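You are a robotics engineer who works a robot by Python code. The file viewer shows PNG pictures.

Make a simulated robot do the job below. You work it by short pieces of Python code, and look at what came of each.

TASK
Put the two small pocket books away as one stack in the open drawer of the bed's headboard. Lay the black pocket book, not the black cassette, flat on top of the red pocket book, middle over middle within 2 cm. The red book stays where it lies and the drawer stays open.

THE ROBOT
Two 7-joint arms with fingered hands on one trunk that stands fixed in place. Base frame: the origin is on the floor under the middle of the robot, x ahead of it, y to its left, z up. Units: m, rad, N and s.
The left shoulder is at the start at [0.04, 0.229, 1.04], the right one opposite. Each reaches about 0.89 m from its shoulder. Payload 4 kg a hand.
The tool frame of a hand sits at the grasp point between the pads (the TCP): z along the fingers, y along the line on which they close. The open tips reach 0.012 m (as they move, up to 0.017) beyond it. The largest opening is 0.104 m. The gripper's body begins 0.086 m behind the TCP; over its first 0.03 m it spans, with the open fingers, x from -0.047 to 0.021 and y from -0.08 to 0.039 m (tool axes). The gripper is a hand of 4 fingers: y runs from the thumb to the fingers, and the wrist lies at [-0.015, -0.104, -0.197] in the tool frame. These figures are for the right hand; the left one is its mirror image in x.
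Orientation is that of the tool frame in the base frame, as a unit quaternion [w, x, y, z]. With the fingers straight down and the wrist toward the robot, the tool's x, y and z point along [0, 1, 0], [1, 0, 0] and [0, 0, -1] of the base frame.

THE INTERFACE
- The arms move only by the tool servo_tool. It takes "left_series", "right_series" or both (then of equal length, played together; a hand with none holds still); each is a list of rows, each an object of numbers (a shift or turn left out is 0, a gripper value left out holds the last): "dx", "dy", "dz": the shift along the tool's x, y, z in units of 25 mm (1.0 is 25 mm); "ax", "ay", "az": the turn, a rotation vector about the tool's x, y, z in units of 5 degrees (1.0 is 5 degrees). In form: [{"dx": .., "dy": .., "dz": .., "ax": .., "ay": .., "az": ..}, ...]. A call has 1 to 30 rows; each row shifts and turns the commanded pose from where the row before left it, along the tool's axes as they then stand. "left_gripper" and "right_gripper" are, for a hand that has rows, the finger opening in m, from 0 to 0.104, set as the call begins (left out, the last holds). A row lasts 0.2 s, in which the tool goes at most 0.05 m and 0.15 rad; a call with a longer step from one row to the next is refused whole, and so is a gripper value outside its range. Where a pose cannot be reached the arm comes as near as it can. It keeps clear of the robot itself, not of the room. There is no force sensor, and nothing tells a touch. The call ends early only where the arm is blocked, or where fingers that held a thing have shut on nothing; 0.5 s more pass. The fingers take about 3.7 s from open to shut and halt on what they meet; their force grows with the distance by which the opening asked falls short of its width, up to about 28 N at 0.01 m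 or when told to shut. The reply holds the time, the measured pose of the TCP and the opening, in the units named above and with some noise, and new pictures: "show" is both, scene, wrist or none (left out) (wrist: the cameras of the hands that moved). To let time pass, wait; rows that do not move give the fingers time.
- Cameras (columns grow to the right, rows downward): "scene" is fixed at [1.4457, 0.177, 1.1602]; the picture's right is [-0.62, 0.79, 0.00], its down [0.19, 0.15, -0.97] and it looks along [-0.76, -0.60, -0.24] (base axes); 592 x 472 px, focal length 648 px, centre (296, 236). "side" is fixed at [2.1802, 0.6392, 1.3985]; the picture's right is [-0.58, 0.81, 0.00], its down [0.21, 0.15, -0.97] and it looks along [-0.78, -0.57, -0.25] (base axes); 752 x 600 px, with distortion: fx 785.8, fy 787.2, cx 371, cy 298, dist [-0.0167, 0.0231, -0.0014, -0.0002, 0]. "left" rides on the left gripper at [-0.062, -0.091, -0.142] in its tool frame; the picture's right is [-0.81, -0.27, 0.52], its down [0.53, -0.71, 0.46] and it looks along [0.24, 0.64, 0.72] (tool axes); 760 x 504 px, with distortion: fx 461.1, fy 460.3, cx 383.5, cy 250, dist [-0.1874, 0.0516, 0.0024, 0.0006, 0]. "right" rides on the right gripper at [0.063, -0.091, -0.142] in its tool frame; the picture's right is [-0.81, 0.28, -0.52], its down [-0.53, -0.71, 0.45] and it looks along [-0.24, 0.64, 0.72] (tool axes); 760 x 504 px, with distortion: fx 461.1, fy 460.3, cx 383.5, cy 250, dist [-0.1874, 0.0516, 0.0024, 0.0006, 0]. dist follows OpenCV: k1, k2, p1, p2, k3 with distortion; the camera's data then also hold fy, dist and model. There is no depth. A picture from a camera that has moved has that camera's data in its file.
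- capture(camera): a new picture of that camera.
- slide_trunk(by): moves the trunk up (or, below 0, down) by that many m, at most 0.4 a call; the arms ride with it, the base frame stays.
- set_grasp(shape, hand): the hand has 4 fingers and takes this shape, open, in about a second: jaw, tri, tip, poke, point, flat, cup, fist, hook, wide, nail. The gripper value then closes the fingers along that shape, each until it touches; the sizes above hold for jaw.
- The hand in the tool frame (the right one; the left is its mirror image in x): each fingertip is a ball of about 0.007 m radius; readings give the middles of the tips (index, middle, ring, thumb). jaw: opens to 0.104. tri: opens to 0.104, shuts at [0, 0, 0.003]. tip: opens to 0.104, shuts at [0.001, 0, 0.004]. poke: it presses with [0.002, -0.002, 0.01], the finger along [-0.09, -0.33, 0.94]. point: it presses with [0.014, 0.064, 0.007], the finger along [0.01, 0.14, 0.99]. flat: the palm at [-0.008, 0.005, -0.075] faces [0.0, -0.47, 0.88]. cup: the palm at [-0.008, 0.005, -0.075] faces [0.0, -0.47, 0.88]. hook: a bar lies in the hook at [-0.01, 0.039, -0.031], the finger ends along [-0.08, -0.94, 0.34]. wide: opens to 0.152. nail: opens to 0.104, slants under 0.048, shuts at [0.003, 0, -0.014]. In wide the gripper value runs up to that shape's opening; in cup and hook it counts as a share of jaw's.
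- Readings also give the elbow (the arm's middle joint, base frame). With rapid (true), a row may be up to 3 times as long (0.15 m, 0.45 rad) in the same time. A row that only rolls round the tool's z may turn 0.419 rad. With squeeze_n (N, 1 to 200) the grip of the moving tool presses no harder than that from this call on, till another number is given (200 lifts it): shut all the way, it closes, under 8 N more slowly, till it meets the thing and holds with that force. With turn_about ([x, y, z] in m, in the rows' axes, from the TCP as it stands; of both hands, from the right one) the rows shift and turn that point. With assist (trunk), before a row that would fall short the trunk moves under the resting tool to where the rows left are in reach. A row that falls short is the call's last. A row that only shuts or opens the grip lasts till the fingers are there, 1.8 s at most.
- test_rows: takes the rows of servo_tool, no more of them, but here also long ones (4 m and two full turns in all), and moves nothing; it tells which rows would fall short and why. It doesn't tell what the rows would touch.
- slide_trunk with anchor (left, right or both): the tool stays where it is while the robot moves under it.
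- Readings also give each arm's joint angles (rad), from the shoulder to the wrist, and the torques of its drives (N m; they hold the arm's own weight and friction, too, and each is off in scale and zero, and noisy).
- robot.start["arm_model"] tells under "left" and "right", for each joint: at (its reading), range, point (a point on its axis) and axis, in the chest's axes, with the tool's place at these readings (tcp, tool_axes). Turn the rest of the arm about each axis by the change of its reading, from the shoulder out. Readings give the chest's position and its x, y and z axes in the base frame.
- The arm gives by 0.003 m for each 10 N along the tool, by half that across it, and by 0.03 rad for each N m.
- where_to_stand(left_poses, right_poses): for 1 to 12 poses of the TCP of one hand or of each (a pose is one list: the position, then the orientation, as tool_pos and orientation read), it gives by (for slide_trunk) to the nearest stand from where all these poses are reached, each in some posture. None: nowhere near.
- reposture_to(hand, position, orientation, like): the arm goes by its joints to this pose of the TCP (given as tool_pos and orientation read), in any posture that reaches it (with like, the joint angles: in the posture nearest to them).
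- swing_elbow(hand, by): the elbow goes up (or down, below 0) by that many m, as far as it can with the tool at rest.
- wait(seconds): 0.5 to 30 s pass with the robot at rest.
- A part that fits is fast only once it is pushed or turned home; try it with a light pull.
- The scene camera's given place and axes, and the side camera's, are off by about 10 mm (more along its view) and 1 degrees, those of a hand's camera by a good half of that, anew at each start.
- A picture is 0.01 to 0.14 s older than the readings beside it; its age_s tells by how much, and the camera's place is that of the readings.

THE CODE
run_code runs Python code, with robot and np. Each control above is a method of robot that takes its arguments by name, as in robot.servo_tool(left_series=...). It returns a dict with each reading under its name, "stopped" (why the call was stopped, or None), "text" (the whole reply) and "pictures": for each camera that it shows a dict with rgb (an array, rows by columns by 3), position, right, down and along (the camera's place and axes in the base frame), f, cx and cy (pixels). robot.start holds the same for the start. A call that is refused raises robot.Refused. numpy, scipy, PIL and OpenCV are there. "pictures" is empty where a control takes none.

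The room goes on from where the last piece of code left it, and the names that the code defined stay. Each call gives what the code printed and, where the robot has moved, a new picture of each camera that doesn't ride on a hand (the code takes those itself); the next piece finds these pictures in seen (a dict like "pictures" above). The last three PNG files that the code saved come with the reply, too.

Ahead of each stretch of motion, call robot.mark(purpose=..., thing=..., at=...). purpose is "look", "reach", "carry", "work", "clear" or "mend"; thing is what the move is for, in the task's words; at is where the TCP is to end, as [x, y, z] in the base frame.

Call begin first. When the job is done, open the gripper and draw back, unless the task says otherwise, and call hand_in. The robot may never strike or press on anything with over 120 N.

Request:
begin()

```text
The code runs in /workdir/runs/start0.
time: 0.0
left_tool_pos: [0.5177, -0.071, 0.9655]
left_orientation: [0.0, 0.707, 0.708, 0.0]
left_grip_width: 0.1034
left_shape: jaw
left_fingertips: [[-0.0061, 0.0578, 0.0029], [0.0111, 0.0583, 0.0034], [0.0285, 0.0596, -0.0006], [0.0002, -0.0585, 0.0023]]
left_joint angles: [1.412, 0.033, -1.014, 1.735, 0.728, -2.042, 1.241]
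left_joint torques: [19.12, 0.09, 7.87, 1.03, -0.6, 0.11, 0.0]
left_elbow: [0.3841, 0.2141, 0.9986]
right_tool_pos: [0.3813, -0.4052, 0.97]
right_orientation: [-0.002, 0.708, 0.706, 0.001]
right_grip_width: 0.1035
right_shape: jaw
right_fingertips: [[0.0058, 0.058, 0.0035], [-0.0112, 0.0591, 0.0035], [-0.0279, 0.0585, -0.0003], [0.0004, -0.059, 0.0016]]
right_joint angles: [0.646, 2.094, -0.44, 2.318, 1.712, -0.902, 0.586]
right_joint torques: [3.88, 9.81, 7.72, -4.18, -0.31, 0.55, 0.13]
right_elbow: [-0.0372, -0.5349, 1.1836]
trunk travel left (down, up): [-0.245, 0.262]
chest position: [0.0125, 0.0005, 1.0401]
chest axes: [[0.9999, -0.0002, -0.0134], [0.0002, 1.0, 0.0], [0.0134, 0.0, 0.9999]]
at 0 s; pictures: scene, side
```

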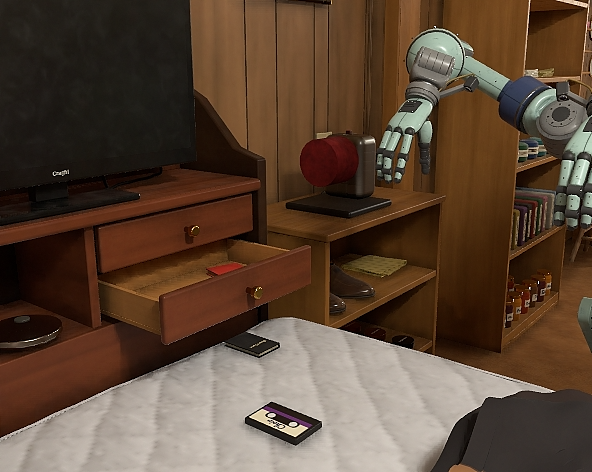

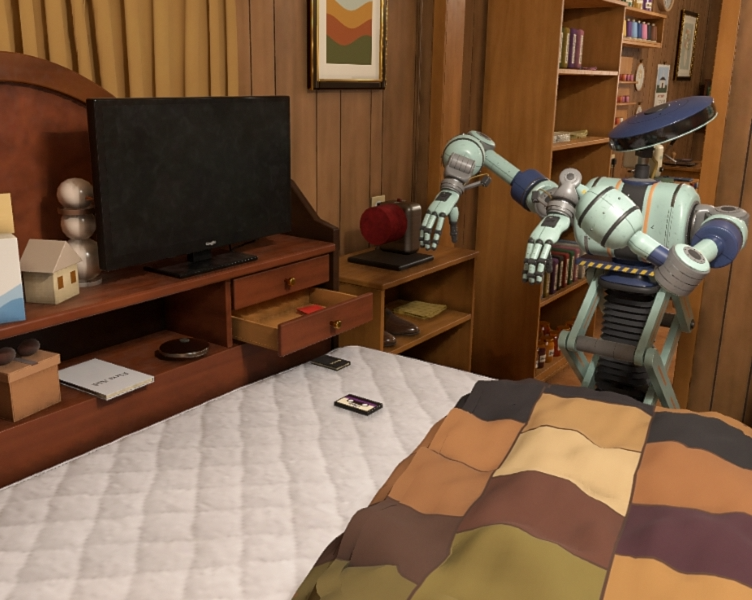

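```python
from PIL import Image
import cv2, json
print(robot.start.keys())
P={}
for c in ['scene','side','left','right']:
    r=robot.capture(camera=c)
    p=r['pictures'][c]; P[c]=p
    print(c,{k:v for k,v in p.items() if k!='rgb'})
    Image.fromarray(p['rgb']).save(f'{c}0.png')
print(json.dumps(robot.start['arm_model'],default=str))
def crop(img,box,s,name):
    im=Image.fromarray(img).crop(box); im=im.resize((im.width*s,im.height*s),Image.BICUBIC); im.save(name)
crop(P['scene']['rgb'],(80,180,340,460),4,'c1.png')
```

```text
dict_keys(['stopped', 'text', 'time', 'left_tool_pos', 'left_orientation', 'left_grip_width', 'left_shape', 'left_fingertips', 'left_joint angles', 'left_joint torques', 'left_elbow', 'right_tool_pos', 'right_orientation', 'right_grip_width', 'right_shape', 'right_fingertips', 'right_joint angles', 'right_joint torques', 'right_elbow', 'trunk travel left (down, up)', 'chest position', 'chest axes', 'pictures', 'arm_model'])
scene {'position': array([1.4457, 0.177 , 1.1602]), 'right': array([-0.6176,  0.7865,  0.    ]), 'down': array([ 0.1926,  0.1512, -0.9696]), 'along': array([-0.7625, -0.5988, -0.2449]), 'f': 648.4, 'cx': 296.0, 'cy': 236.0, 'age_s': 0.113}
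side {'position': array([2.1802, 0.6392, 1.3985]), 'right': array([-0.5845,  0.8114,  0.    ]), 'down': array([ 0.2063,  0.1486, -0.9671]), 'along': array([-0.7847, -0.5653, -0.2543]), 'f': 785.8, 'cx': 371.0, 'cy': 298.0, 'fy': 787.2, 'dist': array([-0.0167,  0.0231, -0.0014, -0.0002,  0.    ]), 'model': 'radial', 'age_s': 0.119}
left {'position': array([ 0.4284, -0.1315,  1.1066]), 'right': array([-0.275 , -0.8096, -0.5187]), 'down': array([-0.7132,  0.5336, -0.4545]), 'along': array([ 0.6447,  0.2449, -0.7242]), 'f': 461.1, 'cx': 383.5, 'cy': 250.0, 'fy': 460.3, 'dist': array([-0.1874,  0.0516,  0.0024,  0.0006,  0.    ]), 'model': 'radial', 'age_s': 0.022}
right {'position': array([ 0.2918, -0.3453,  1.1137]), 'right': array([ 0.2722, -0.8138,  0.5134]), 'down': array([-0.7153, -0.5281, -0.4577]), 'along': array([ 0.6436, -0.2427, -0.7259]), 'f': 461.1, 'cx': 383.5, 'cy': 250.0, 'fy': 460.3, 'dist': array([-0.1874,  0.0516,  0.0024,  0.0006,  0.    ]), 'model': 'radial', 'age_s': 0.041}
{"left": {"at": [1.41145, 0.03368, -1.01456, 1.73433, 0.72833, -2.04221, 1.2411], "range": [[-1.15192, 2.96706], [-0.40143, 2.56563], [-2.56563, 2.56563], [0.03491, 2.51327], [-2.86234, 2.86234], [-2.00713, 2.00713], [-3.00197, 3.00197]], "point": [[0.0261, 0.158, 0.0007], [0.0261, 0.2289, 0.0007], [0.1283, 0.2324, -0.0143], [0.3699, 0.2147, -0.0336], [0.3944, 0.1265, 0.0186], [0.3821, -0.0544, 0.1333], [0.4164, -0.0544, 0.0903]], "axis": [[0.0, -1.0, 0.0], [0.1455, 0.0, 0.9894], [-0.9888, -0.0337, 0.1454], [-0.106, -0.5277, -0.8428], [0.0572, 0.8429, -0.535], [-0.7398, -0.324, -0.5896], [-0.6232, -0.0002, 0.7821]], "slides": [false, false, false, false, false, false, false], "tcp": [0.4919, -0.0694, -0.061], "tool_axes": [[-0.0003, 1.0, 0.0], [0.9996, 0.0003, 0.027], [0.027, 0.0, -0.9996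]]}, "right": {"at": [0.64577, 2.09474, -0.4393, 2.31832, 1.71147, -0.90286, 0.58713], "range": [[-1.15192, 2.96706], [-0.40143, 2.56563], [-2.56563, 2.56563], [0.03491, 2.51327], [-2.86234, 2.86234], [-2.00713, 2.00713], [-3.00197, 3.00197]], "point": [[0.0261, -0.1579, 0.0007], [0.0261, -0.2289, 0.0007], [-0.0056, -0.3184, 0.0416], [-0.0508, -0.5336, 0.145], [0.0525, -0.5137, 0.1516], [0.2452, -0.4209, 0.1353], [0.2795, -0.4208, 0.0923]], "axis": [[0.0, -1.0, 0.0], [-0.7906, 0.0, -0.6124], [-0.3064, -0.8659, 0.3955], [-0.1438, 0.4528, 0.8799], [0.8984, 0.4326, -0.0758], [0.431, -0.8354, 0.341], [0.6225, 0.0017, -0.7826]], "slides": [false, false, false, false, false, false, false], "tcp": [0.3548, -0.4053, -0.059], "tool_axes": [[0.003, 1.0, 0.0045], [0.9997, -0.0031, 0.0261], [0.0261, 0.0045, -0.9996]]}}
at 0 s; pictures: left0.png, right0.png, c1.png
```

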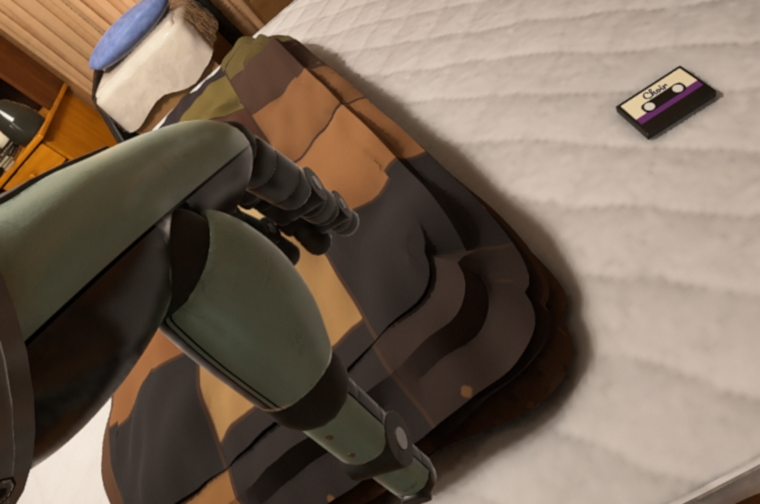

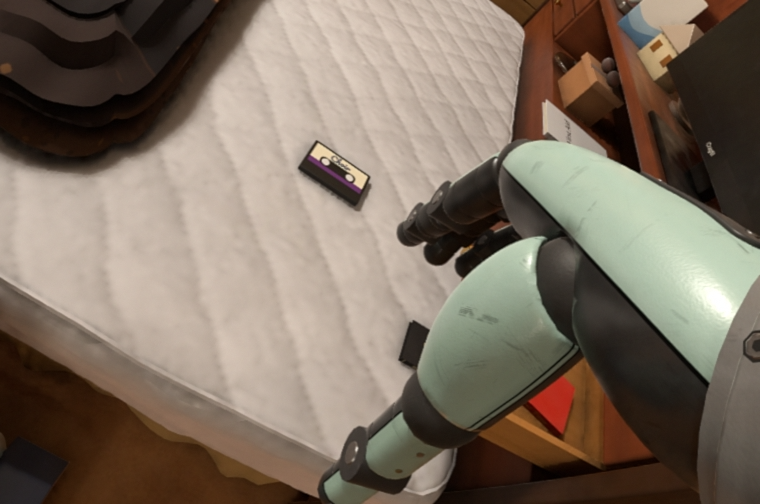

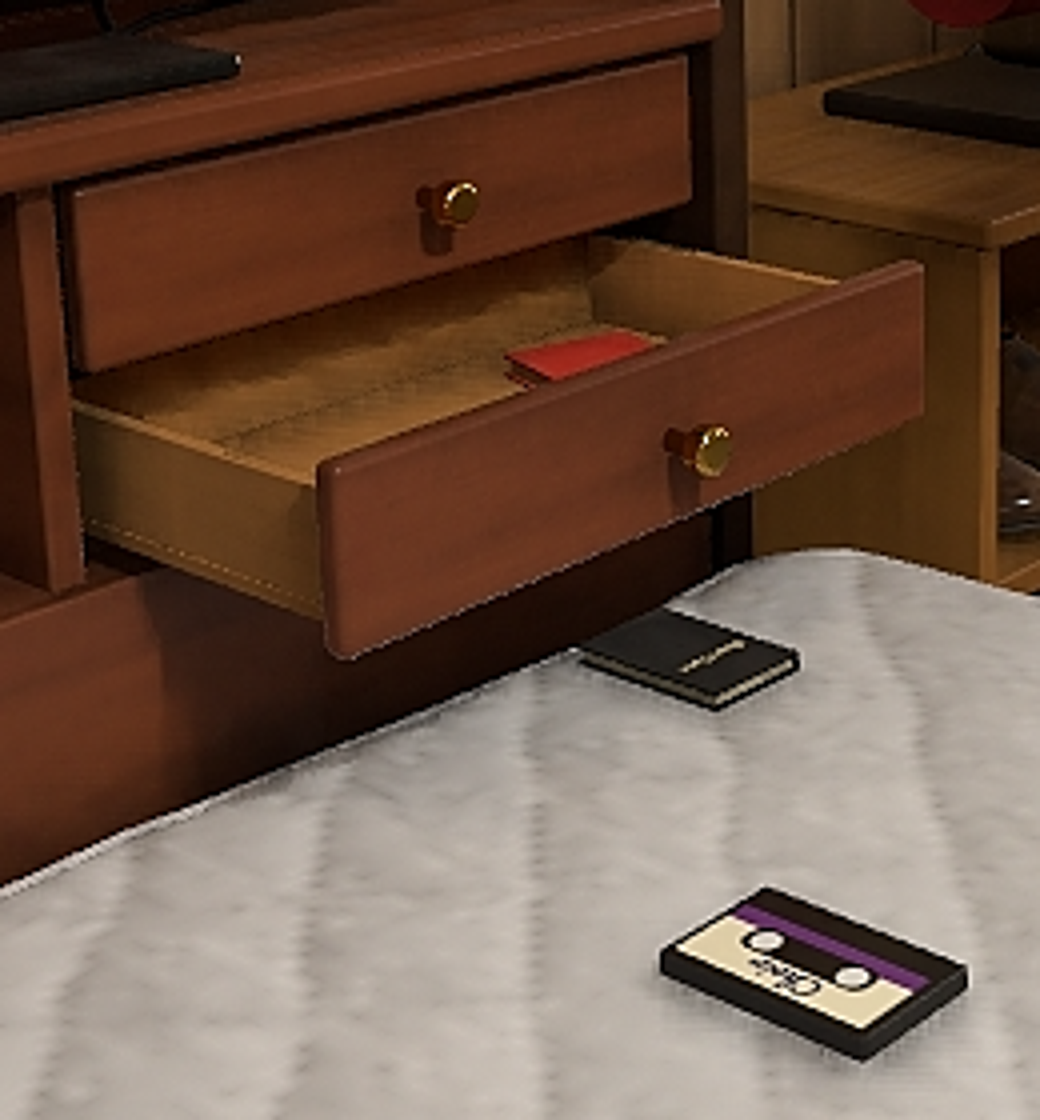

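```python
def avg(c,n=6):
    ims=[];
    for i in range(n):
        p=robot.capture(camera=c)['pictures'][c]; ims.append(p['rgb'].astype(float))
    p=dict(p); p['rgb']=np.mean(ims,0).round().astype(np.uint8); return p
for c in P: P[c]=avg(c)
def gcrop(img,box,s,name,g=1.0,step=10):
    from PIL import ImageDraw
    a=(255*(img/255.)**g).astype(np.uint8)
    im=Image.fromarray(a).crop(box); im=im.resize((im.width*s,im.height*s),Image.BICUBIC)
    d=ImageDraw.Draw(im)
    for x in range((box[0]//step+1)*step,box[2],step):
        X=(x-box[0]+.5)*s; d.line([(X,0),(X,8)],fill=(0,255,255)); d.text((X-8,10),str(x),fill=(0,255,255))
    for y in range((box[1]//step+1)*step,box[3],step):
        Y=(y-box[1]+.5)*s; d.line([(0,Y),(8,Y)],fill=(0,255,255)); d.text((10,Y-5),str(y),fill=(0,255,255))
    im.save(name)
gcrop(P['side']['rgb'],(220,230,400,430),6,'c1.png',0.8)
gcrop(P['right']['rgb'],(380,280,660,504),4,'c2.png',0.7,20)
gcrop(P['scene']['rgb'],(190,230,330,370),8,'c3.png',0.8)
```

```text
at 0 s; pictures: c1.png, c2.png, c3.png
```

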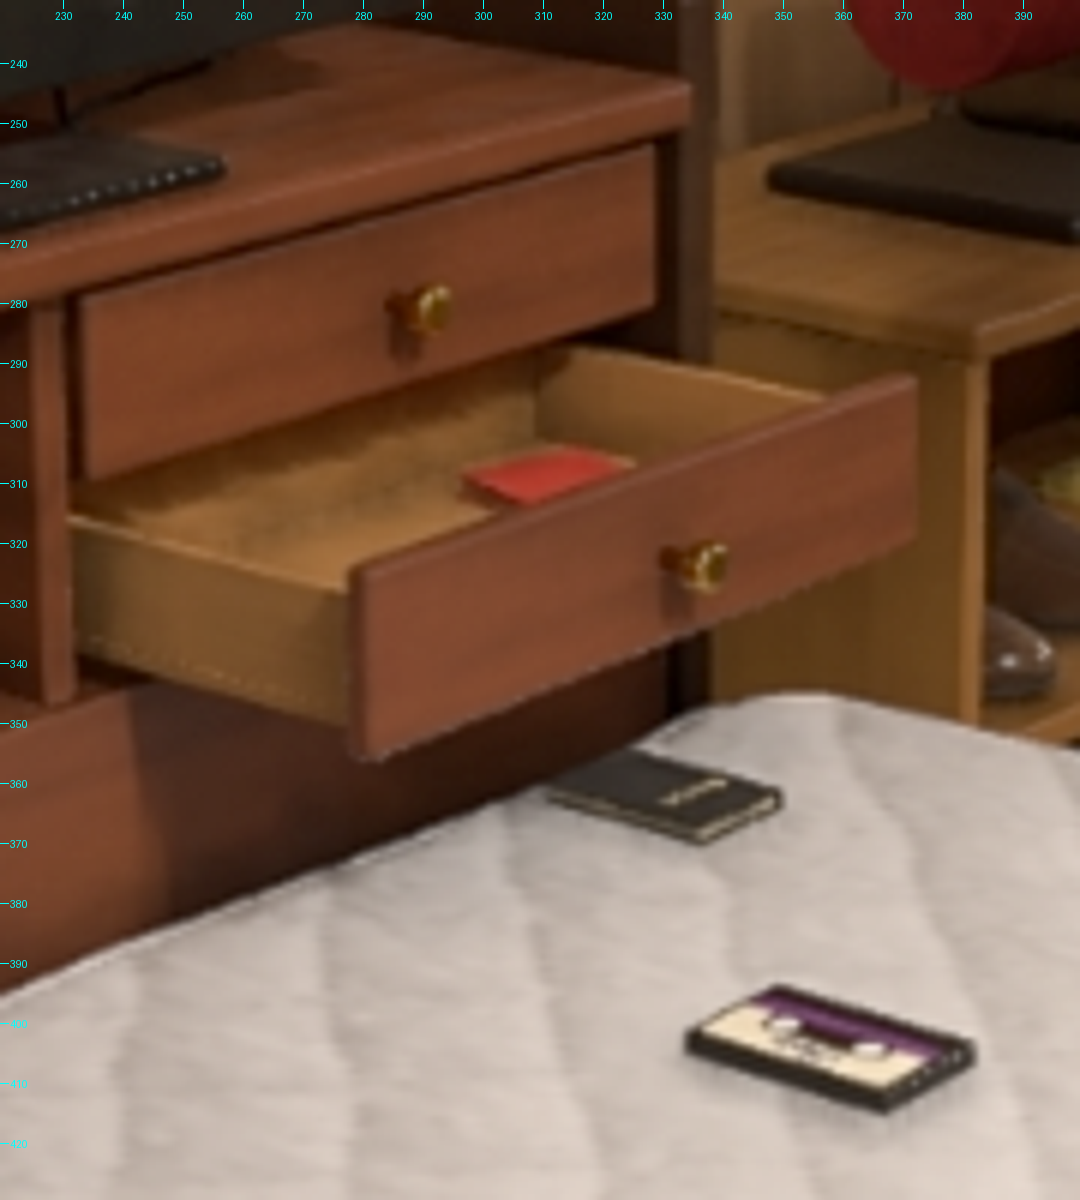

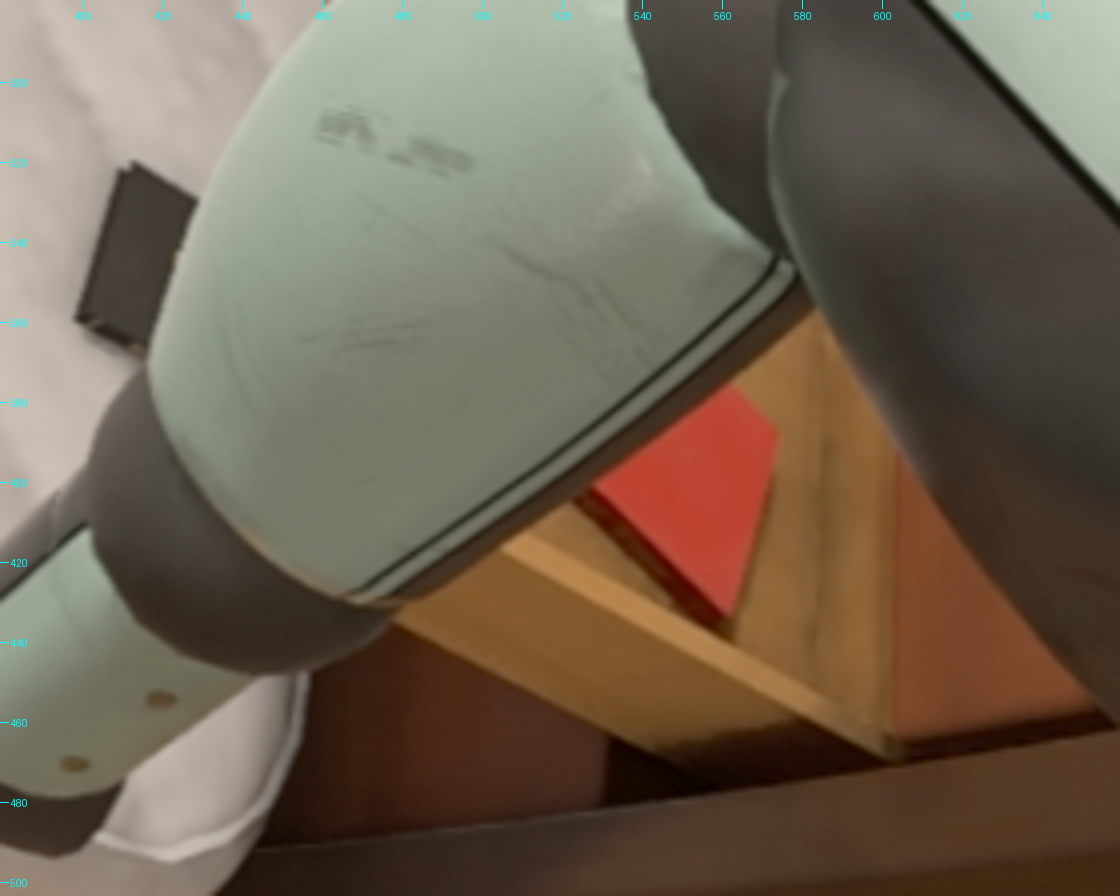

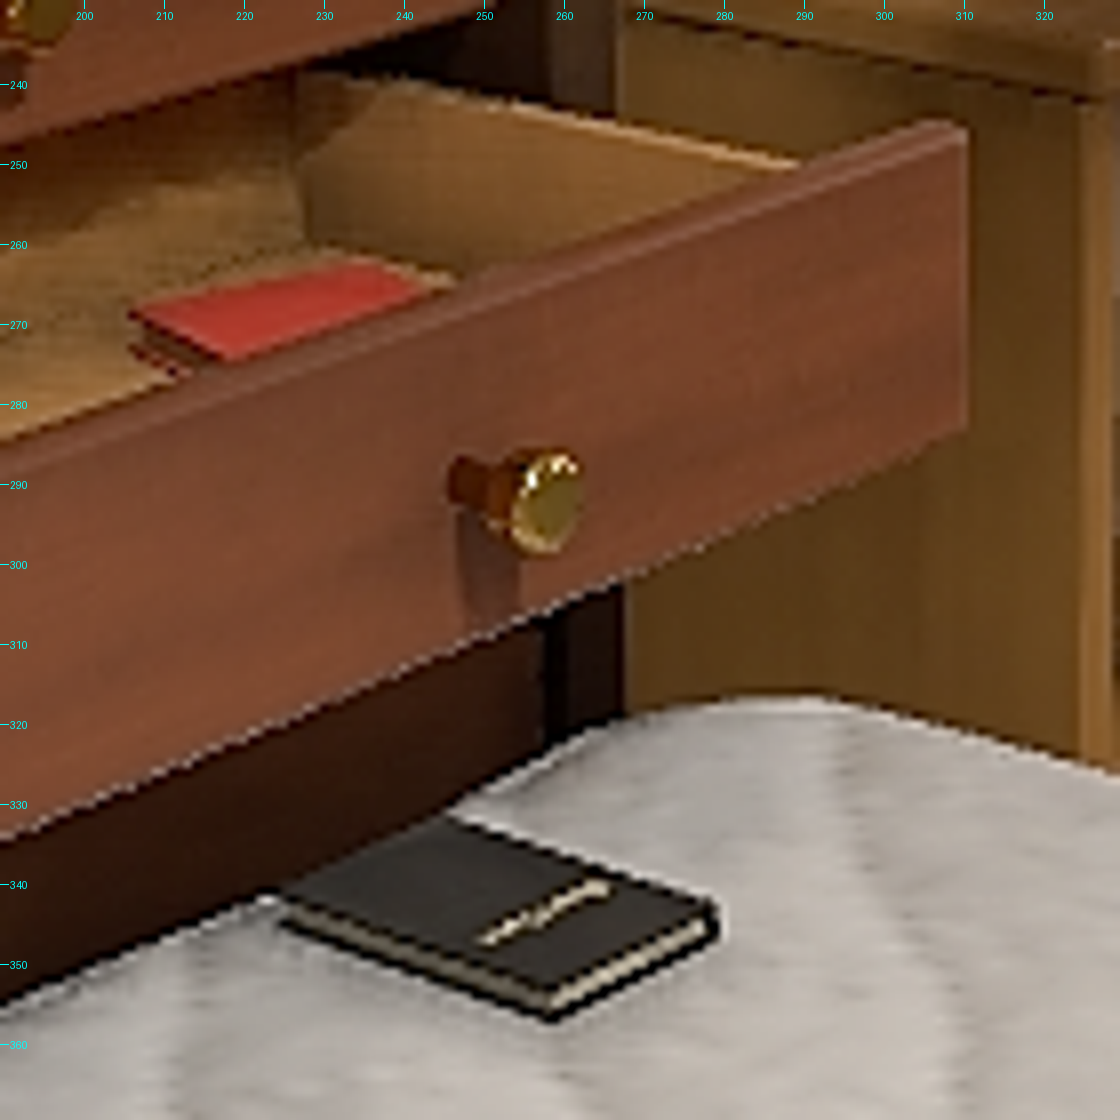

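```python
def gim(img,box,s,g=1.0,step=10):
    gcrop(img,box,s,'/tmp/_t.png',g,step); return Image.open('/tmp/_t.png').copy()
def hcat(ims,name):
    W=sum(i.width for i in ims); H=max(i.height for i in ims); o=Image.new('RGB',(W,H)); x=0
    for i in ims: o.paste(i,(x,0)); x+=i.width
    o.save(name)
hcat([gim(P['right']['rgb'],(290,130,380,220),8),gim(P['scene']['rgb'],(238,390,328,455),8)],'c1.png')
gcrop(P['left']['rgb'],(605,55,735,150),8,'c2.png')
hcat([gim(P['scene']['rgb'],(365,90,455,200),7),gim(P['side']['rgb'],(405,180,485,260),8)],'c3.png')
```

```text
at 0 s; pictures: c2.png, _t.png, c3.png
```

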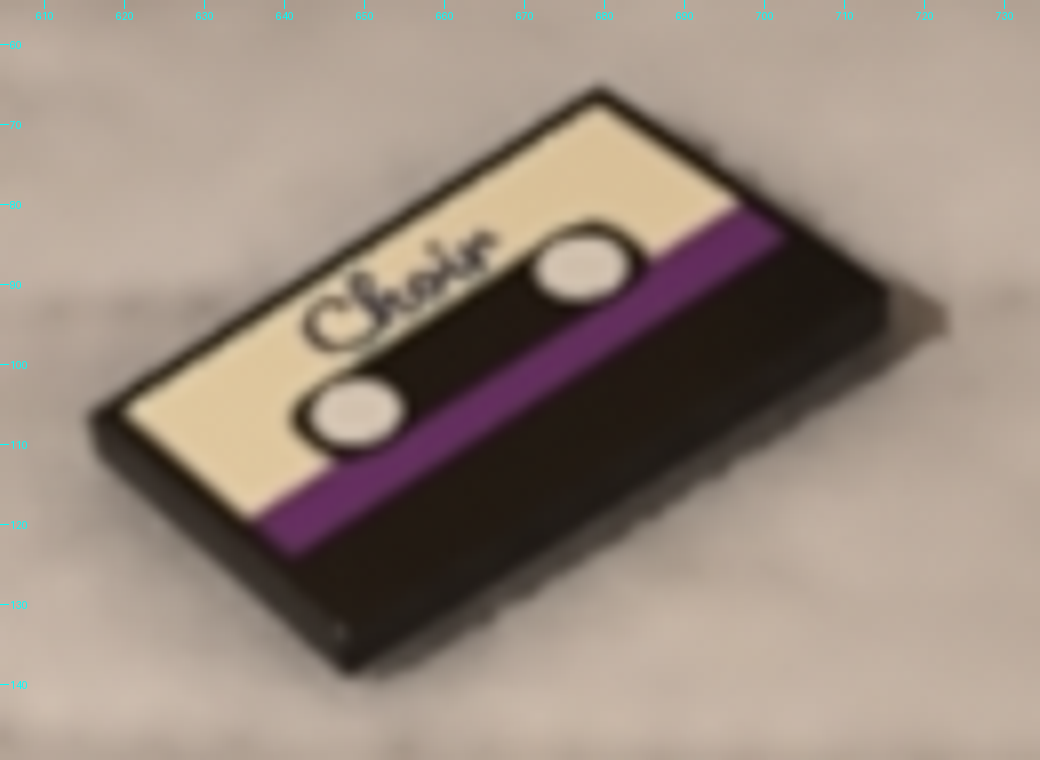

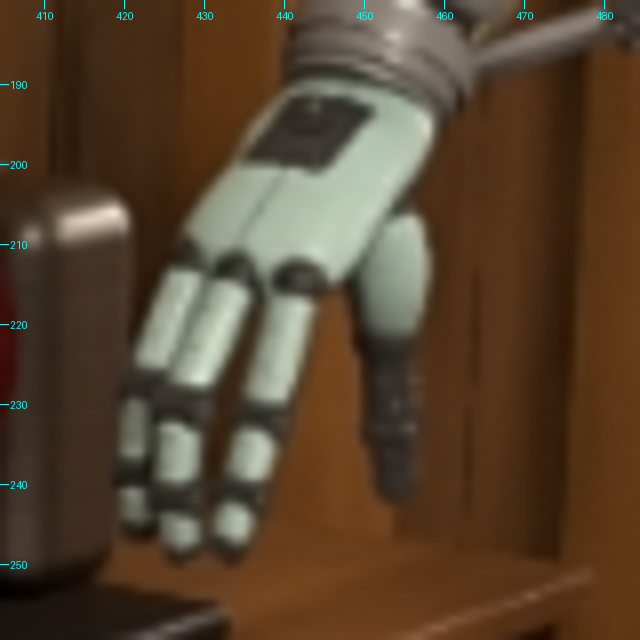

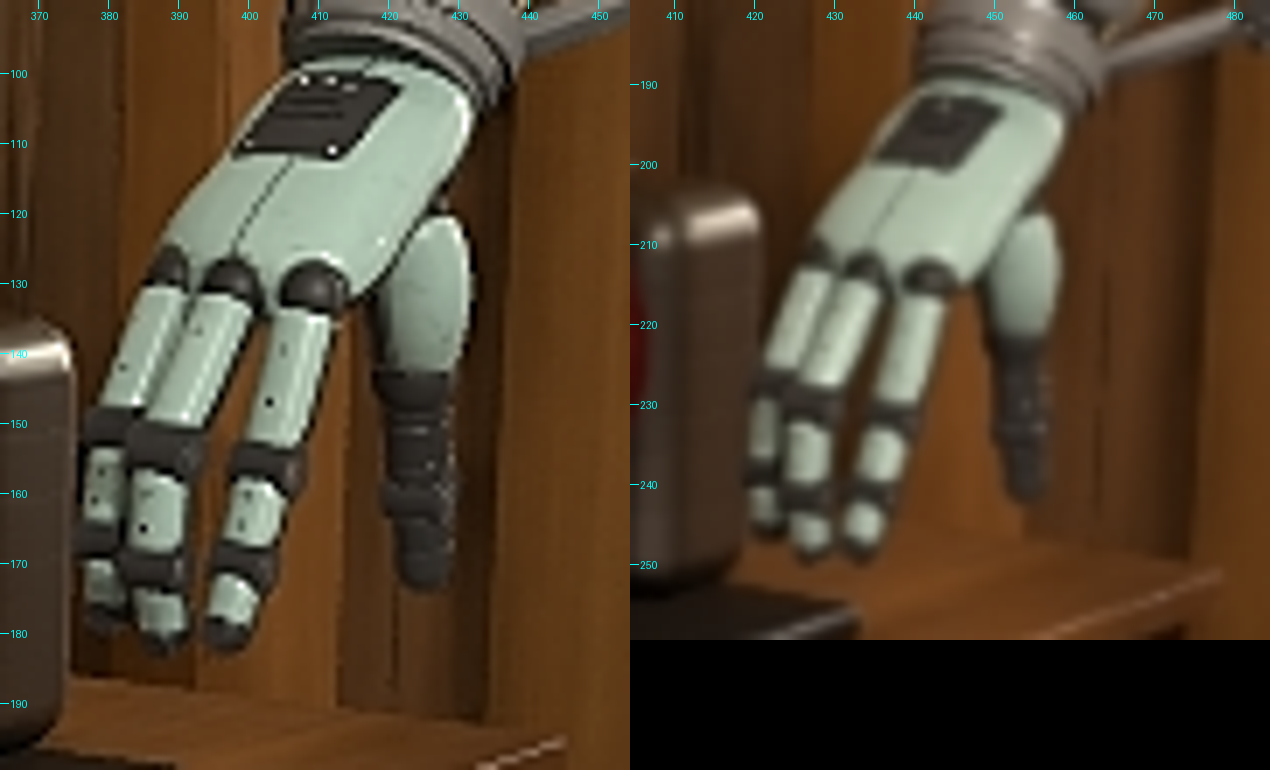

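```python
from PIL import ImageDraw
def gim(img,box,s,g=1.0,step=10):
    a=(255*(img/255.)**g).astype(np.uint8)
    im=Image.fromarray(a).crop(box); im=im.resize((im.width*s,im.height*s),Image.BICUBIC)
    d=ImageDraw.Draw(im)
    for x in range((box[0]//step+1)*step,box[2],step):
        X=(x-box[0]+.5)*s; d.line([(X,0),(X,8)],fill=(0,255,255)); d.text((X-8,10),str(x),fill=(0,255,255))
    for y in range((box[1]//step+1)*step,box[3],step):
        Y=(y-box[1]+.5)*s; d.line([(0,Y),(8,Y)],fill=(0,255,255)); d.text((10,Y-5),str(y),fill=(0,255,255))
    return im
hcat([gim(P['right']['rgb'],(290,130,380,220),8),gim(P['scene']['rgb'],(238,390,328,455),8)],'c1.png')
hcat([gim(P['scene']['rgb'],(530,140,592,240),8),gim(P['side']['rgb'],(505,200,585,295),8)],'c2.png')
hcat([gim(P['right']['rgb'],(380,160,520,290),5,0.6),gim(P['right']['rgb'],(300,400,420,504),5,0.6)],'c3.png')
```

```text
at 0 s; pictures: c1.png, c2.png, c3.png
```

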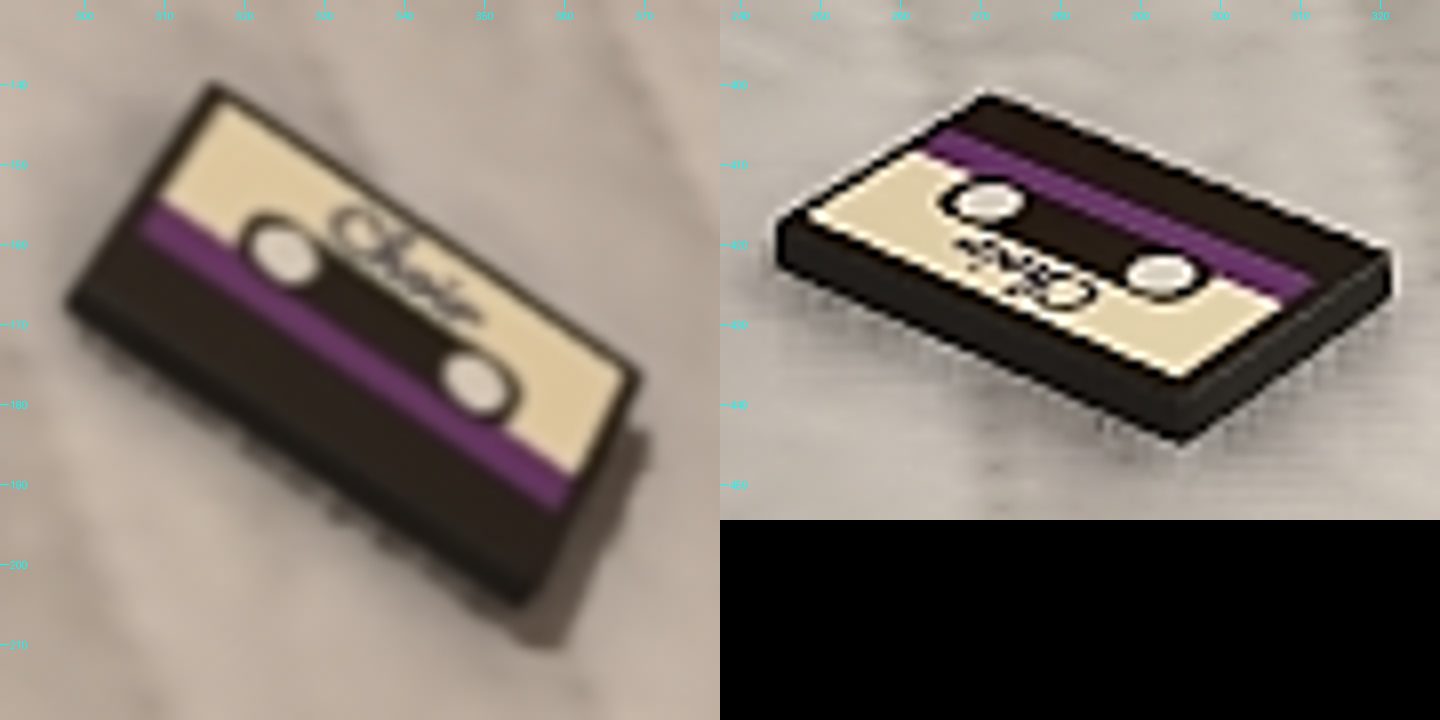

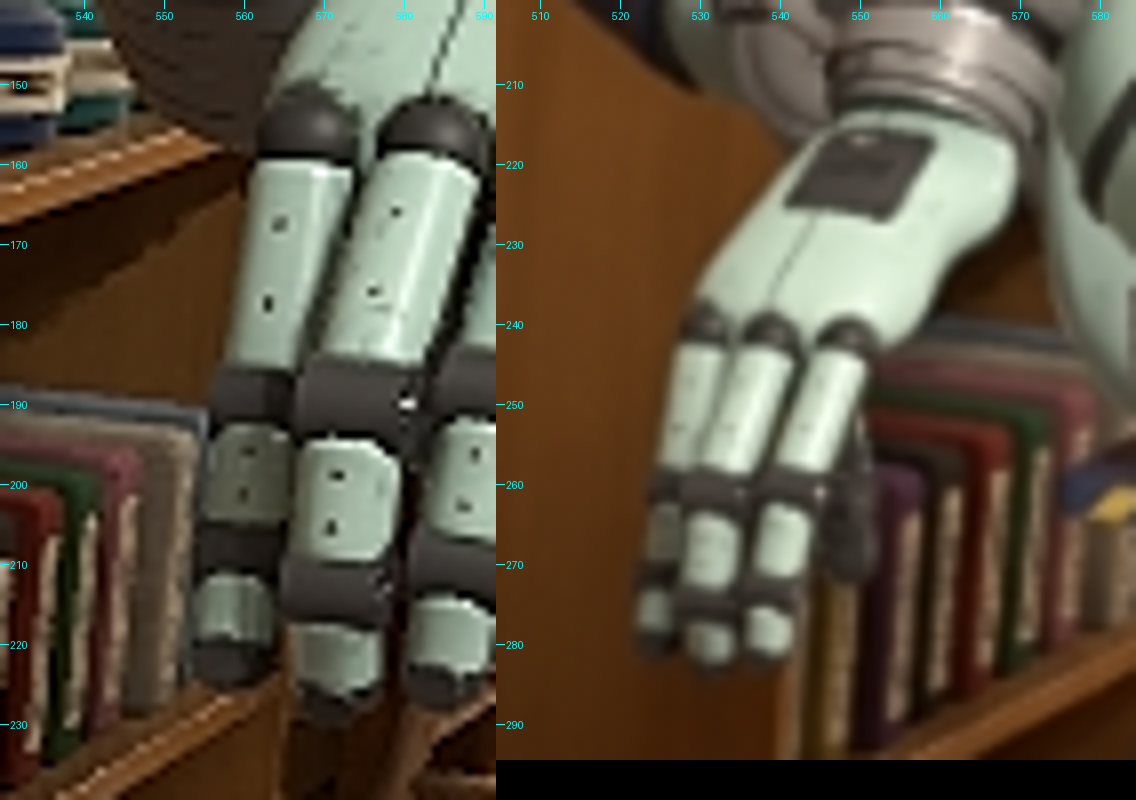

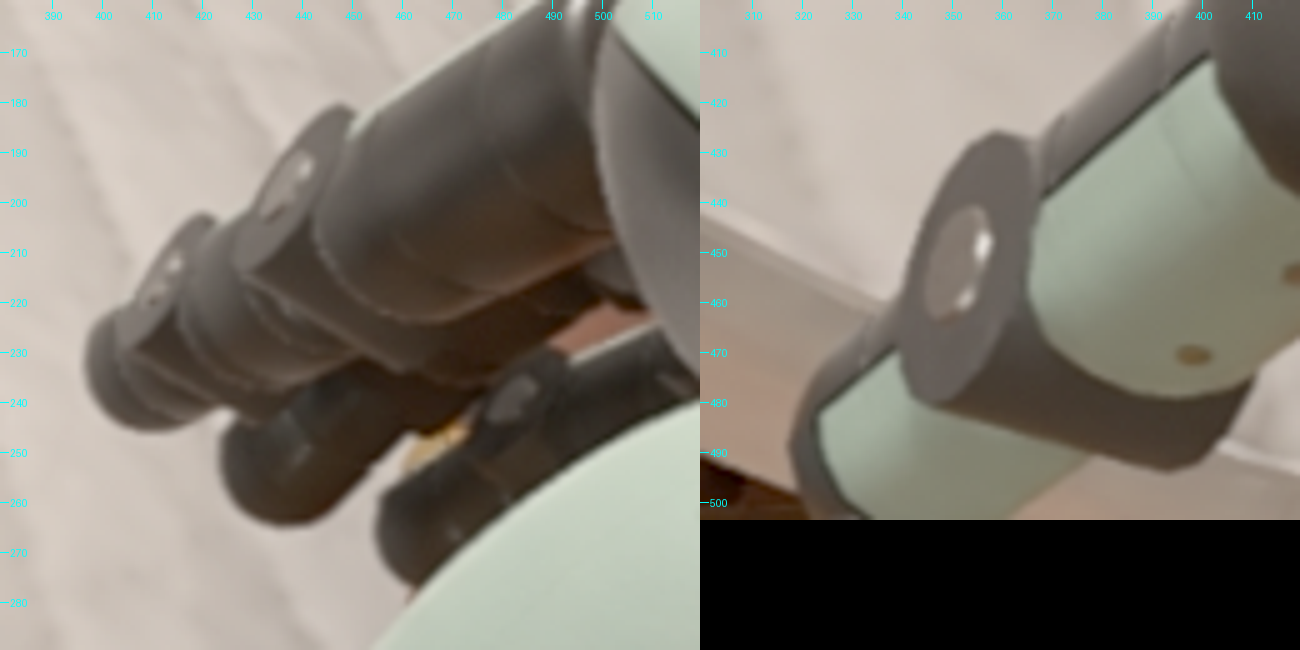

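```python
from scipy.spatial.transform import Rotation as Rot
from scipy.optimize import least_squares
np.set_printoptions(precision=4,suppress=True,linewidth=150)
def q2R(q): return Rot.from_quat([q[1],q[2],q[3],q[0]]).as_matrix()
def R2q(R):
    q=Rot.from_matrix(R).as_quat(); return [q[3],q[0],q[1],q[2]]
def camRt(p,d=None):
    R=np.array([p['right'],p['down'],p['along']]).T; R=Rot.from_matrix(R).as_matrix(); t=np.array(p['position'],float)
    if d is not None:
        t=t+R@d[:3]; R=R@Rot.from_rotvec(d[3:]).as_matrix()
    return R,t
def proj(p,X,d=None):
    R,t=camRt(p,d); c=(np.atleast_2d(X)-t)@R
    x=c[:,0]/c[:,2]; y=c[:,1]/c[:,2]
    if 'dist' in p:
        k1,k2,p1,p2,k3=p['dist']; r2=x*x+y*y; k=1+k1*r2+k2*r2**2+k3*r2**3
        x,y=x*k+2*p1*x*y+p2*(r2+2*x*x), y*k+p1*(r2+2*y*y)+2*p2*x*y
    return np.stack([p['f']*x+p['cx'],p.get('fy',p['f'])*y+p['cy']],1).squeeze()
def ray(p,uv,d=None):
    R,t=camRt(p,d); K=np.array([[p['f'],0,p['cx']],[0,p.get('fy',p['f']),p['cy']],[0,0,1]])
    n=cv2.undistortPointsIter(np.array([[uv]],float),K,np.array(p.get('dist',np.zeros(5)),float),None,None,(cv2.TERM_CRITERIA_COUNT,50,0))[0,0]
    v=R@np.array([n[0],n[1],1]); return t,v/np.linalg.norm(v)
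def onz(p,uv,z,d=None,ax=2):
    t,v=ray(p,uv,d); return t+v*(z-t[ax])/v[ax]
S=robot.start
def tips(r,h): return np.array(r[h+'_tool_pos'])+np.array(r[h+'_fingertips'])@q2R(r[h+'_orientation']).T
TR=tips(S,'right'); TL=tips(S,'left')
V={k:(k,P[k]) for k in P}   # view -> (camera, data)
known=[('scene',TR[0],(397.2,179.1)),('scene',TR[1],(387.4,179.5)),('scene',TR[2],(379.6,176.6)),('scene',TR[3],(425.1,170.5)),
('side',TR[0],(433.5,247.2)),('side',TR[1],(427.1,247.6)),('side',TR[2],(421.6,245)),('side',TR[3],(453.75,240)),
('scene',TL[0],(558.5,221)),('scene',TL[1],(571.4,225.1)),('scene',TL[2],(585.1,223.5)),
('side',TL[0],(524.4,279.5)),('side',TL[1],(531,281.6)),('side',TL[2],(538.1,281)),('side',TL[3],(548.5,269.75)),
('right',TR[0],(409.5,233.1)),('right',TR[1],(437.1,251.9)),('right',TR[2],(467.5,265.1))]
obs={'hubA':{'left':(649.1,105.75),'right':(324.9,161.4),'scene':(292.75,423.6),'side':(364.5,404.3)},
'hubB':{'left':(677.1,88),'right':(348.9,177.5),'scene':(271,414.6),'side':(350.5,400.5)},
'labC':{'left':(619.75,105.75),'right':(317,142),'scene':(295,436.75),'side':(366.5,411)},
'labD':{'left':(679.25,67.4),'right':(367.75,176.75),'scene':(248.25,416.4),'side':(336.2,401.5)},
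'bk_pp':{'scene':(258.5,353.25),'right':(413.25,319.5),'side':(336.3,367.2)},
'bk_mp':{'scene':(279,342.4),'right':(402.5,356.5),'side':(349.7,360.8)},
'red_pm':{'scene':(205.75,268.6),'right':(574.5,387.5),'side':(296.5,308.5)},
'red_mm':{'scene':(234.5,262.25),'right':(561.5,434.5),'side':(315.2,304.2)},
'fr_tp':{'scene':(163.3,296.5),'side':(280.3,324.8)},'fr_bp':{'scene':(165.8,344),'side':(281.5,356.2)},
'fr_tm':{'scene':(310.1,245.75),'side':(372.2,292.8)},'fr_bm':{'scene':(310.1,283),'side':(372.2,319)},
}
cams=['scene','side','left','right']
def tri(o,D=None):
    A=np.zeros((3,3));b=np.zeros(3)
    for v,uv in o.items():
        t,d=ray(V[v][1],uv,None if D is None else D[V[v][0]]); M=np.eye(3)-np.outer(d,d); A+=M;b+=M@t
    return np.linalg.solve(A,b)
def BA(verbose=True):
    names=list(obs); x0=np.r_[np.zeros(24),np.concatenate([tri(obs[n]) for n in names])]
    def f(x):
        D={c:x[6*i:6*i+6] for i,c in enumerate(cams)}; r=[]
        for c in cams:
            s=1 if c in('scene','side') else .55
            r+=list(D[c]/(s*np.array([.007,.007,.012,.012,.012,.012])))
        for v,X,uv in known: r+=list((proj(V[v][1],X,D[V[v][0]])-uv)/(0.8 if V[v][0] in('scene','side') else 2.5))
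        for i,n in enumerate(names):
            for v,uv in obs[n].items(): r+=list((proj(V[v][1],x[24+3*i:27+3*i],D[V[v][0]])-uv)/(0.6 if V[v][0] in('scene','side') else 1.0))
        return np.array(r)
    s=least_squares(f,x0,loss='soft_l1',f_scale=2); x=s.x; C=np.sqrt(np.diag(np.linalg.inv(s.jac.T@s.jac)))
    D={c:x[6*i:6*i+6] for i,c in enumerate(cams)}; X={n:x[24+3*i:27+3*i] for i,n in enumerate(names)}
    if verbose:
        print('cost',s.cost,len(s.fun)-len(x))
        for c in cams: print(c,D[c])
        for i,n in enumerate(names): print(n,X[n],C[24+3*i:27+3*i],{v:np.round(proj(V[v][1],X[n],D[V[v][0]])-uv,1).tolist() for v,uv in obs[n].items()})
        print([np.round(proj(V[v][1],Xk,D[V[v][0]])-uv,1).tolist() for v,Xk,uv in known])
    return D,X
D,X=BA()
```

```text
cost 14.410064953282177 72
scene [-0.0056 -0.0012  0.0021 -0.0069 -0.0049 -0.0007]
side [ 0.0019 -0.0039  0.0162 -0.0201  0.0066 -0.0182]
left [ 0.0033  0.0015 -0.0048 -0.0016  0.0069  0.0033]
right [-0.0029 -0.001  -0.0036  0.0025 -0.0011 -0.0016]
hubA [ 0.7819 -0.3632  0.6541] [0.0025 0.0022 0.0019] {'left': [0.1, 0.0], 'right': [0.2, -0.1], 'scene': [-0.0, -0.0], 'side': [0.1, 0.1]}
hubB [ 0.782  -0.4049  0.6535] [0.0025 0.0023 0.002 ] {'left': [0.1, -0.3], 'right': [-0.1, 0.0], 'scene': [0.1, 0.2], 'side': [-0.1, -0.2]}
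labC [ 0.8074 -0.3387  0.6538] [0.0026 0.0022 0.002 ] {'left': [-0.0, 0.1], 'right': [0.4, 0.1], 'scene': [-0.0, 0.2], 'side': [0.2, -0.3]}
labD [ 0.8067 -0.429   0.6533] [0.0025 0.0024 0.002 ] {'left': [0.1, 0.3], 'right': [-0.4, -0.1], 'scene': [-0.0, 0.1], 'side': [-0.2, -0.4]}
bk_pp [ 0.627  -0.5686  0.6515] [0.0022 0.0022 0.0019] {'scene': [-0.2, -0.2], 'right': [-0.3, 0.0], 'side': [0.1, 0.1]}
bk_mp [ 0.5687 -0.5682  0.6528] [0.0022 0.0021 0.0019] {'scene': [-0.2, -0.1], 'right': [-0.2, 0.0], 'side': [0.1, 0.1]}
red_pm [ 0.5799 -0.7493  0.7682] [0.0024 0.0028 0.002 ] {'scene': [0.2, -0.3], 'right': [-0.4, 0.0], 'side': [-0.5, 0.1]}
red_mm [ 0.513  -0.7338  0.7675] [0.0025 0.0028 0.0019] {'scene': [0.0, 0.2], 'right': [0.9, -0.1], 'side': [0.4, 0.4]}
fr_tp [ 0.8326 -0.579   0.8181] [0.0087 0.0097 0.0047] {'scene': [-0.0, -0.2], 'side': [0.1, 0.2]}
fr_bp [ 0.8402 -0.5699  0.7436] [0.0081 0.0089 0.0052] {'scene': [0.0, 0.1], 'side': [-0.0, -0.1]}
fr_tm [ 0.4803 -0.5613  0.826 ] [0.0532 0.0394 0.0184] {'scene': [-0.0, 0.1], 'side': [0.0, -0.1]}
fr_bm [ 0.5087 -0.5393  0.7622] [0.0417 0.0308 0.0172] {'scene': [-0.0, -0.0], 'side': [0.0, 0.0]}
[[-0.6, 1.0], [0.6, -0.3], [0.7, -0.4], [-0.1, 0.2], [-0.6, 0.8], [0.1, -0.4], [0.3, -0.1], [0.0, 0.1], [-0.5, 0.8], [-0.1, -1.0], [0.2, -0.3], [-0.1, 0.1], [0.3, -0.5], [0.4, -0.2], [-0.6, 0.5], [-1.0, 0.3], [-0.2, -1.1], [0.3, 1.2]]
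at 0 s; pictures: none, as the robot has not moved
```

```python
sc=P['scene'];ds=D['scene']; rc=P['right'];dr=D['right']
for n,uv in dict(pp=(258.5,353.25),mp=(279,342.4),mm=(245.1,331),pm=(224.5,341.1)).items(): print('book',n,onz(sc,uv,0.652,ds))
print('book bottom',onz(sc,(258.5,357.25),-0.5686,ds,1),onz(sc,(279.2,346.5),-0.5682,ds,1))
print('cass bottom',onz(sc,(295.2,445.2),-0.334,ds,1))
for z in [.81,.815,.82,.825,.83]: print(z,onz(sc,(163.3,296.5),z,ds),onz(sc,(310.1,245.75),z,ds))
# side wall near robot: top edge in right cam & scene
for z in [.80,.805,.81,.815,.82]:
    print(z,'R outer',onz(rc,(380+500/4,280+552/4),z,dr),onz(rc,(380+890/4,280+760/4),z,dr),'inner',onz(rc,(380+530/4,280+533/4),z,dr),' S inner',onz(sc,(190+790/8,230+168/8),z,ds),onz(sc,(190+400/8,230+86/8),z,ds))
```

```text
book pp [ 0.6283 -0.567   0.652 ]
book mp [ 0.5675 -0.5686  0.652 ]
book mm [ 0.5669 -0.6572  0.652 ]
book pm [ 0.6278 -0.6547  0.652 ]
book bottom [ 0.6267 -0.5686  0.6429] [ 0.5675 -0.5682  0.6436]
cass bottom [ 0.8128 -0.334   0.6452]
0.81 [ 0.8184 -0.5962  0.81  ] [ 0.4338 -0.5965  0.81  ]
0.815 [ 0.8274 -0.5853  0.815 ] [ 0.4482 -0.5856  0.815 ]
0.82 [ 0.8363 -0.5743  0.82  ] [ 0.4627 -0.5746  0.82  ]
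0.825 [ 0.8453 -0.5634  0.825 ] [ 0.4771 -0.5637  0.825 ]
0.83 [ 0.8543 -0.5525  0.83  ] [ 0.4916 -0.5527  0.83  ]
0.8 R outer [ 0.4766 -0.6172  0.8   ] [ 0.4774 -0.7646  0.8   ] inner [ 0.4852 -0.6257  0.8   ]  S inner [ 0.4637 -0.6282  0.8   ] [ 0.4662 -0.7612  0.8   ]
0.805 R outer [ 0.4736 -0.6128  0.805 ] [ 0.4744 -0.7579  0.805 ] inner [ 0.4821 -0.6211  0.805 ]  S inner [ 0.4773 -0.6171  0.805 ] [ 0.4798 -0.7483  0.805 ]
0.81 R outer [ 0.4706 -0.6084  0.81  ] [ 0.4715 -0.7512  0.81  ] inner [ 0.479  -0.6166  0.81  ]  S inner [ 0.491 -0.606  0.81 ] [ 0.4934 -0.7354  0.81  ]
0.815 R outer [ 0.4677 -0.6041  0.815 ] [ 0.4685 -0.7445  0.815 ] inner [ 0.4758 -0.6121  0.815 ]  S inner [ 0.5046 -0.5949  0.815 ] [ 0.507  -0.7225  0.815 ]
0.82 R outer [ 0.4647 -0.5997  0.82  ] [ 0.4655 -0.7378  0.82  ] inner [ 0.4727 -0.6076  0.82  ]  S inner [ 0.5182 -0.5839  0.82  ] [ 0.5206 -0.7095  0.82  ]
at 0 s; pictures: none, as the robot has not moved
```

```python
from scipy.spatial.transform import Slerp
from scipy.interpolate import CubicSpline, PchipInterpolator
R0=np.array([[0,1,0],[1,0,0],[0,0,-1.]]).T
def ori(th,yaw=0,roll=0):
    return (Rot.from_euler('z',yaw,degrees=True)*Rot.from_euler('y',roll,degrees=True)*Rot.from_euler('x',-th,degrees=True)).as_matrix()@R0
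print(ori(50))
def rows_from(p,R,poses):
    out=[]
    for q,Q in poses:
        d=R.T@(np.array(q)-p)/0.025; a=np.degrees(Rot.from_matrix(R.T@Q).as_rotvec())/5
        out.append(dict(dx=float(d[0]),dy=float(d[1]),dz=float(d[2]),ax=float(a[0]),ay=float(a[1]),az=float(a[2]))); p=np.array(q);R=Q
    return out
def line(p,R,q,Q,n,ease=True):
    s=np.arange(1,n+1)/n
    if ease: s=0.5*s+0.5*(3*s**2-2*s**3)
    sl=Slerp([0,1],Rot.from_matrix([R,Q]))
    return [(np.array(p)+(np.array(q)-p)*u,sl(min(u,1)).as_matrix()) for u in s]
cp=np.array(S['right_tool_pos']); cR=q2R(S['right_orientation'])
way=[((0.50,-0.45,0.85),ori(35)),((0.5975,-0.52,0.70),ori(50)),((0.5975,-0.593,0.652),ori(50)),((0.5975,-0.47,0.69),ori(50)),((0.58,-0.47,0.88),ori(45)),((0.562,-0.67,0.87),ori(40,-13)),((0.562,-0.675,0.778),ori(40,-13))]
r=robot.test_rows(right_series=rows_from(cp,cR,way)); print(r['text'])
print(robot.where_to_stand(right_poses=[list(p)+R2q(R) for p,R in way])['text'])
for n,uv in dict(tp=(163.3,296.5),bp=(165.8,344),tm=(310.1,245.75),bm=(310.1,283),knobbase=(247,289.5)).items(): print(n,onz(sc,uv,-0.574,ds,1))
for n,uv in dict(up_bl=(101,272.5),up_tl=(99.5,228),up_tr=(251.5,194),up_br=(252.5,229.5),top_r=(259.5,181),post=(266,158)).items(): print(n,onz(sc,uv,-0.755,ds,1))
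gim(P['scene']['rgb'],(380,10,592,200),5,0.8,20).save('c1.png')
gim(P['scene']['rgb'],(0,60,330,360),4,0.6,20).save('c2.png')
```

```text
[[ 0.      1.      0.    ]
 [ 0.6428  0.     -0.766 ]
 [-0.766   0.     -0.6428]]
every row is in reach
right fingertips at the last pose, as now bent (base frame): [[0.617, -0.686, 0.773], [0.615, -0.7, 0.783], [0.612, -0.71, 0.797], [0.502, -0.664, 0.777]]
by: -0.1
tp [ 0.8366 -0.574   0.8201]
bp [ 0.8368 -0.574   0.7413]
tm [ 0.4635 -0.574   0.8203]
bm [ 0.4629 -0.574   0.7427]
knobbase [ 0.6482 -0.574   0.7798]
up_bl [ 0.8211 -0.755   0.8189]
up_tl [ 0.8171 -0.755   0.8972]
up_tr [ 0.4337 -0.755   0.8981]
up_br [ 0.4326 -0.755   0.8193]
top_r [ 0.4073 -0.755   0.9227]
post [ 0.385  -0.755   0.9703]
at 0 s; pictures: scene, side, c1.png, c2.png
```

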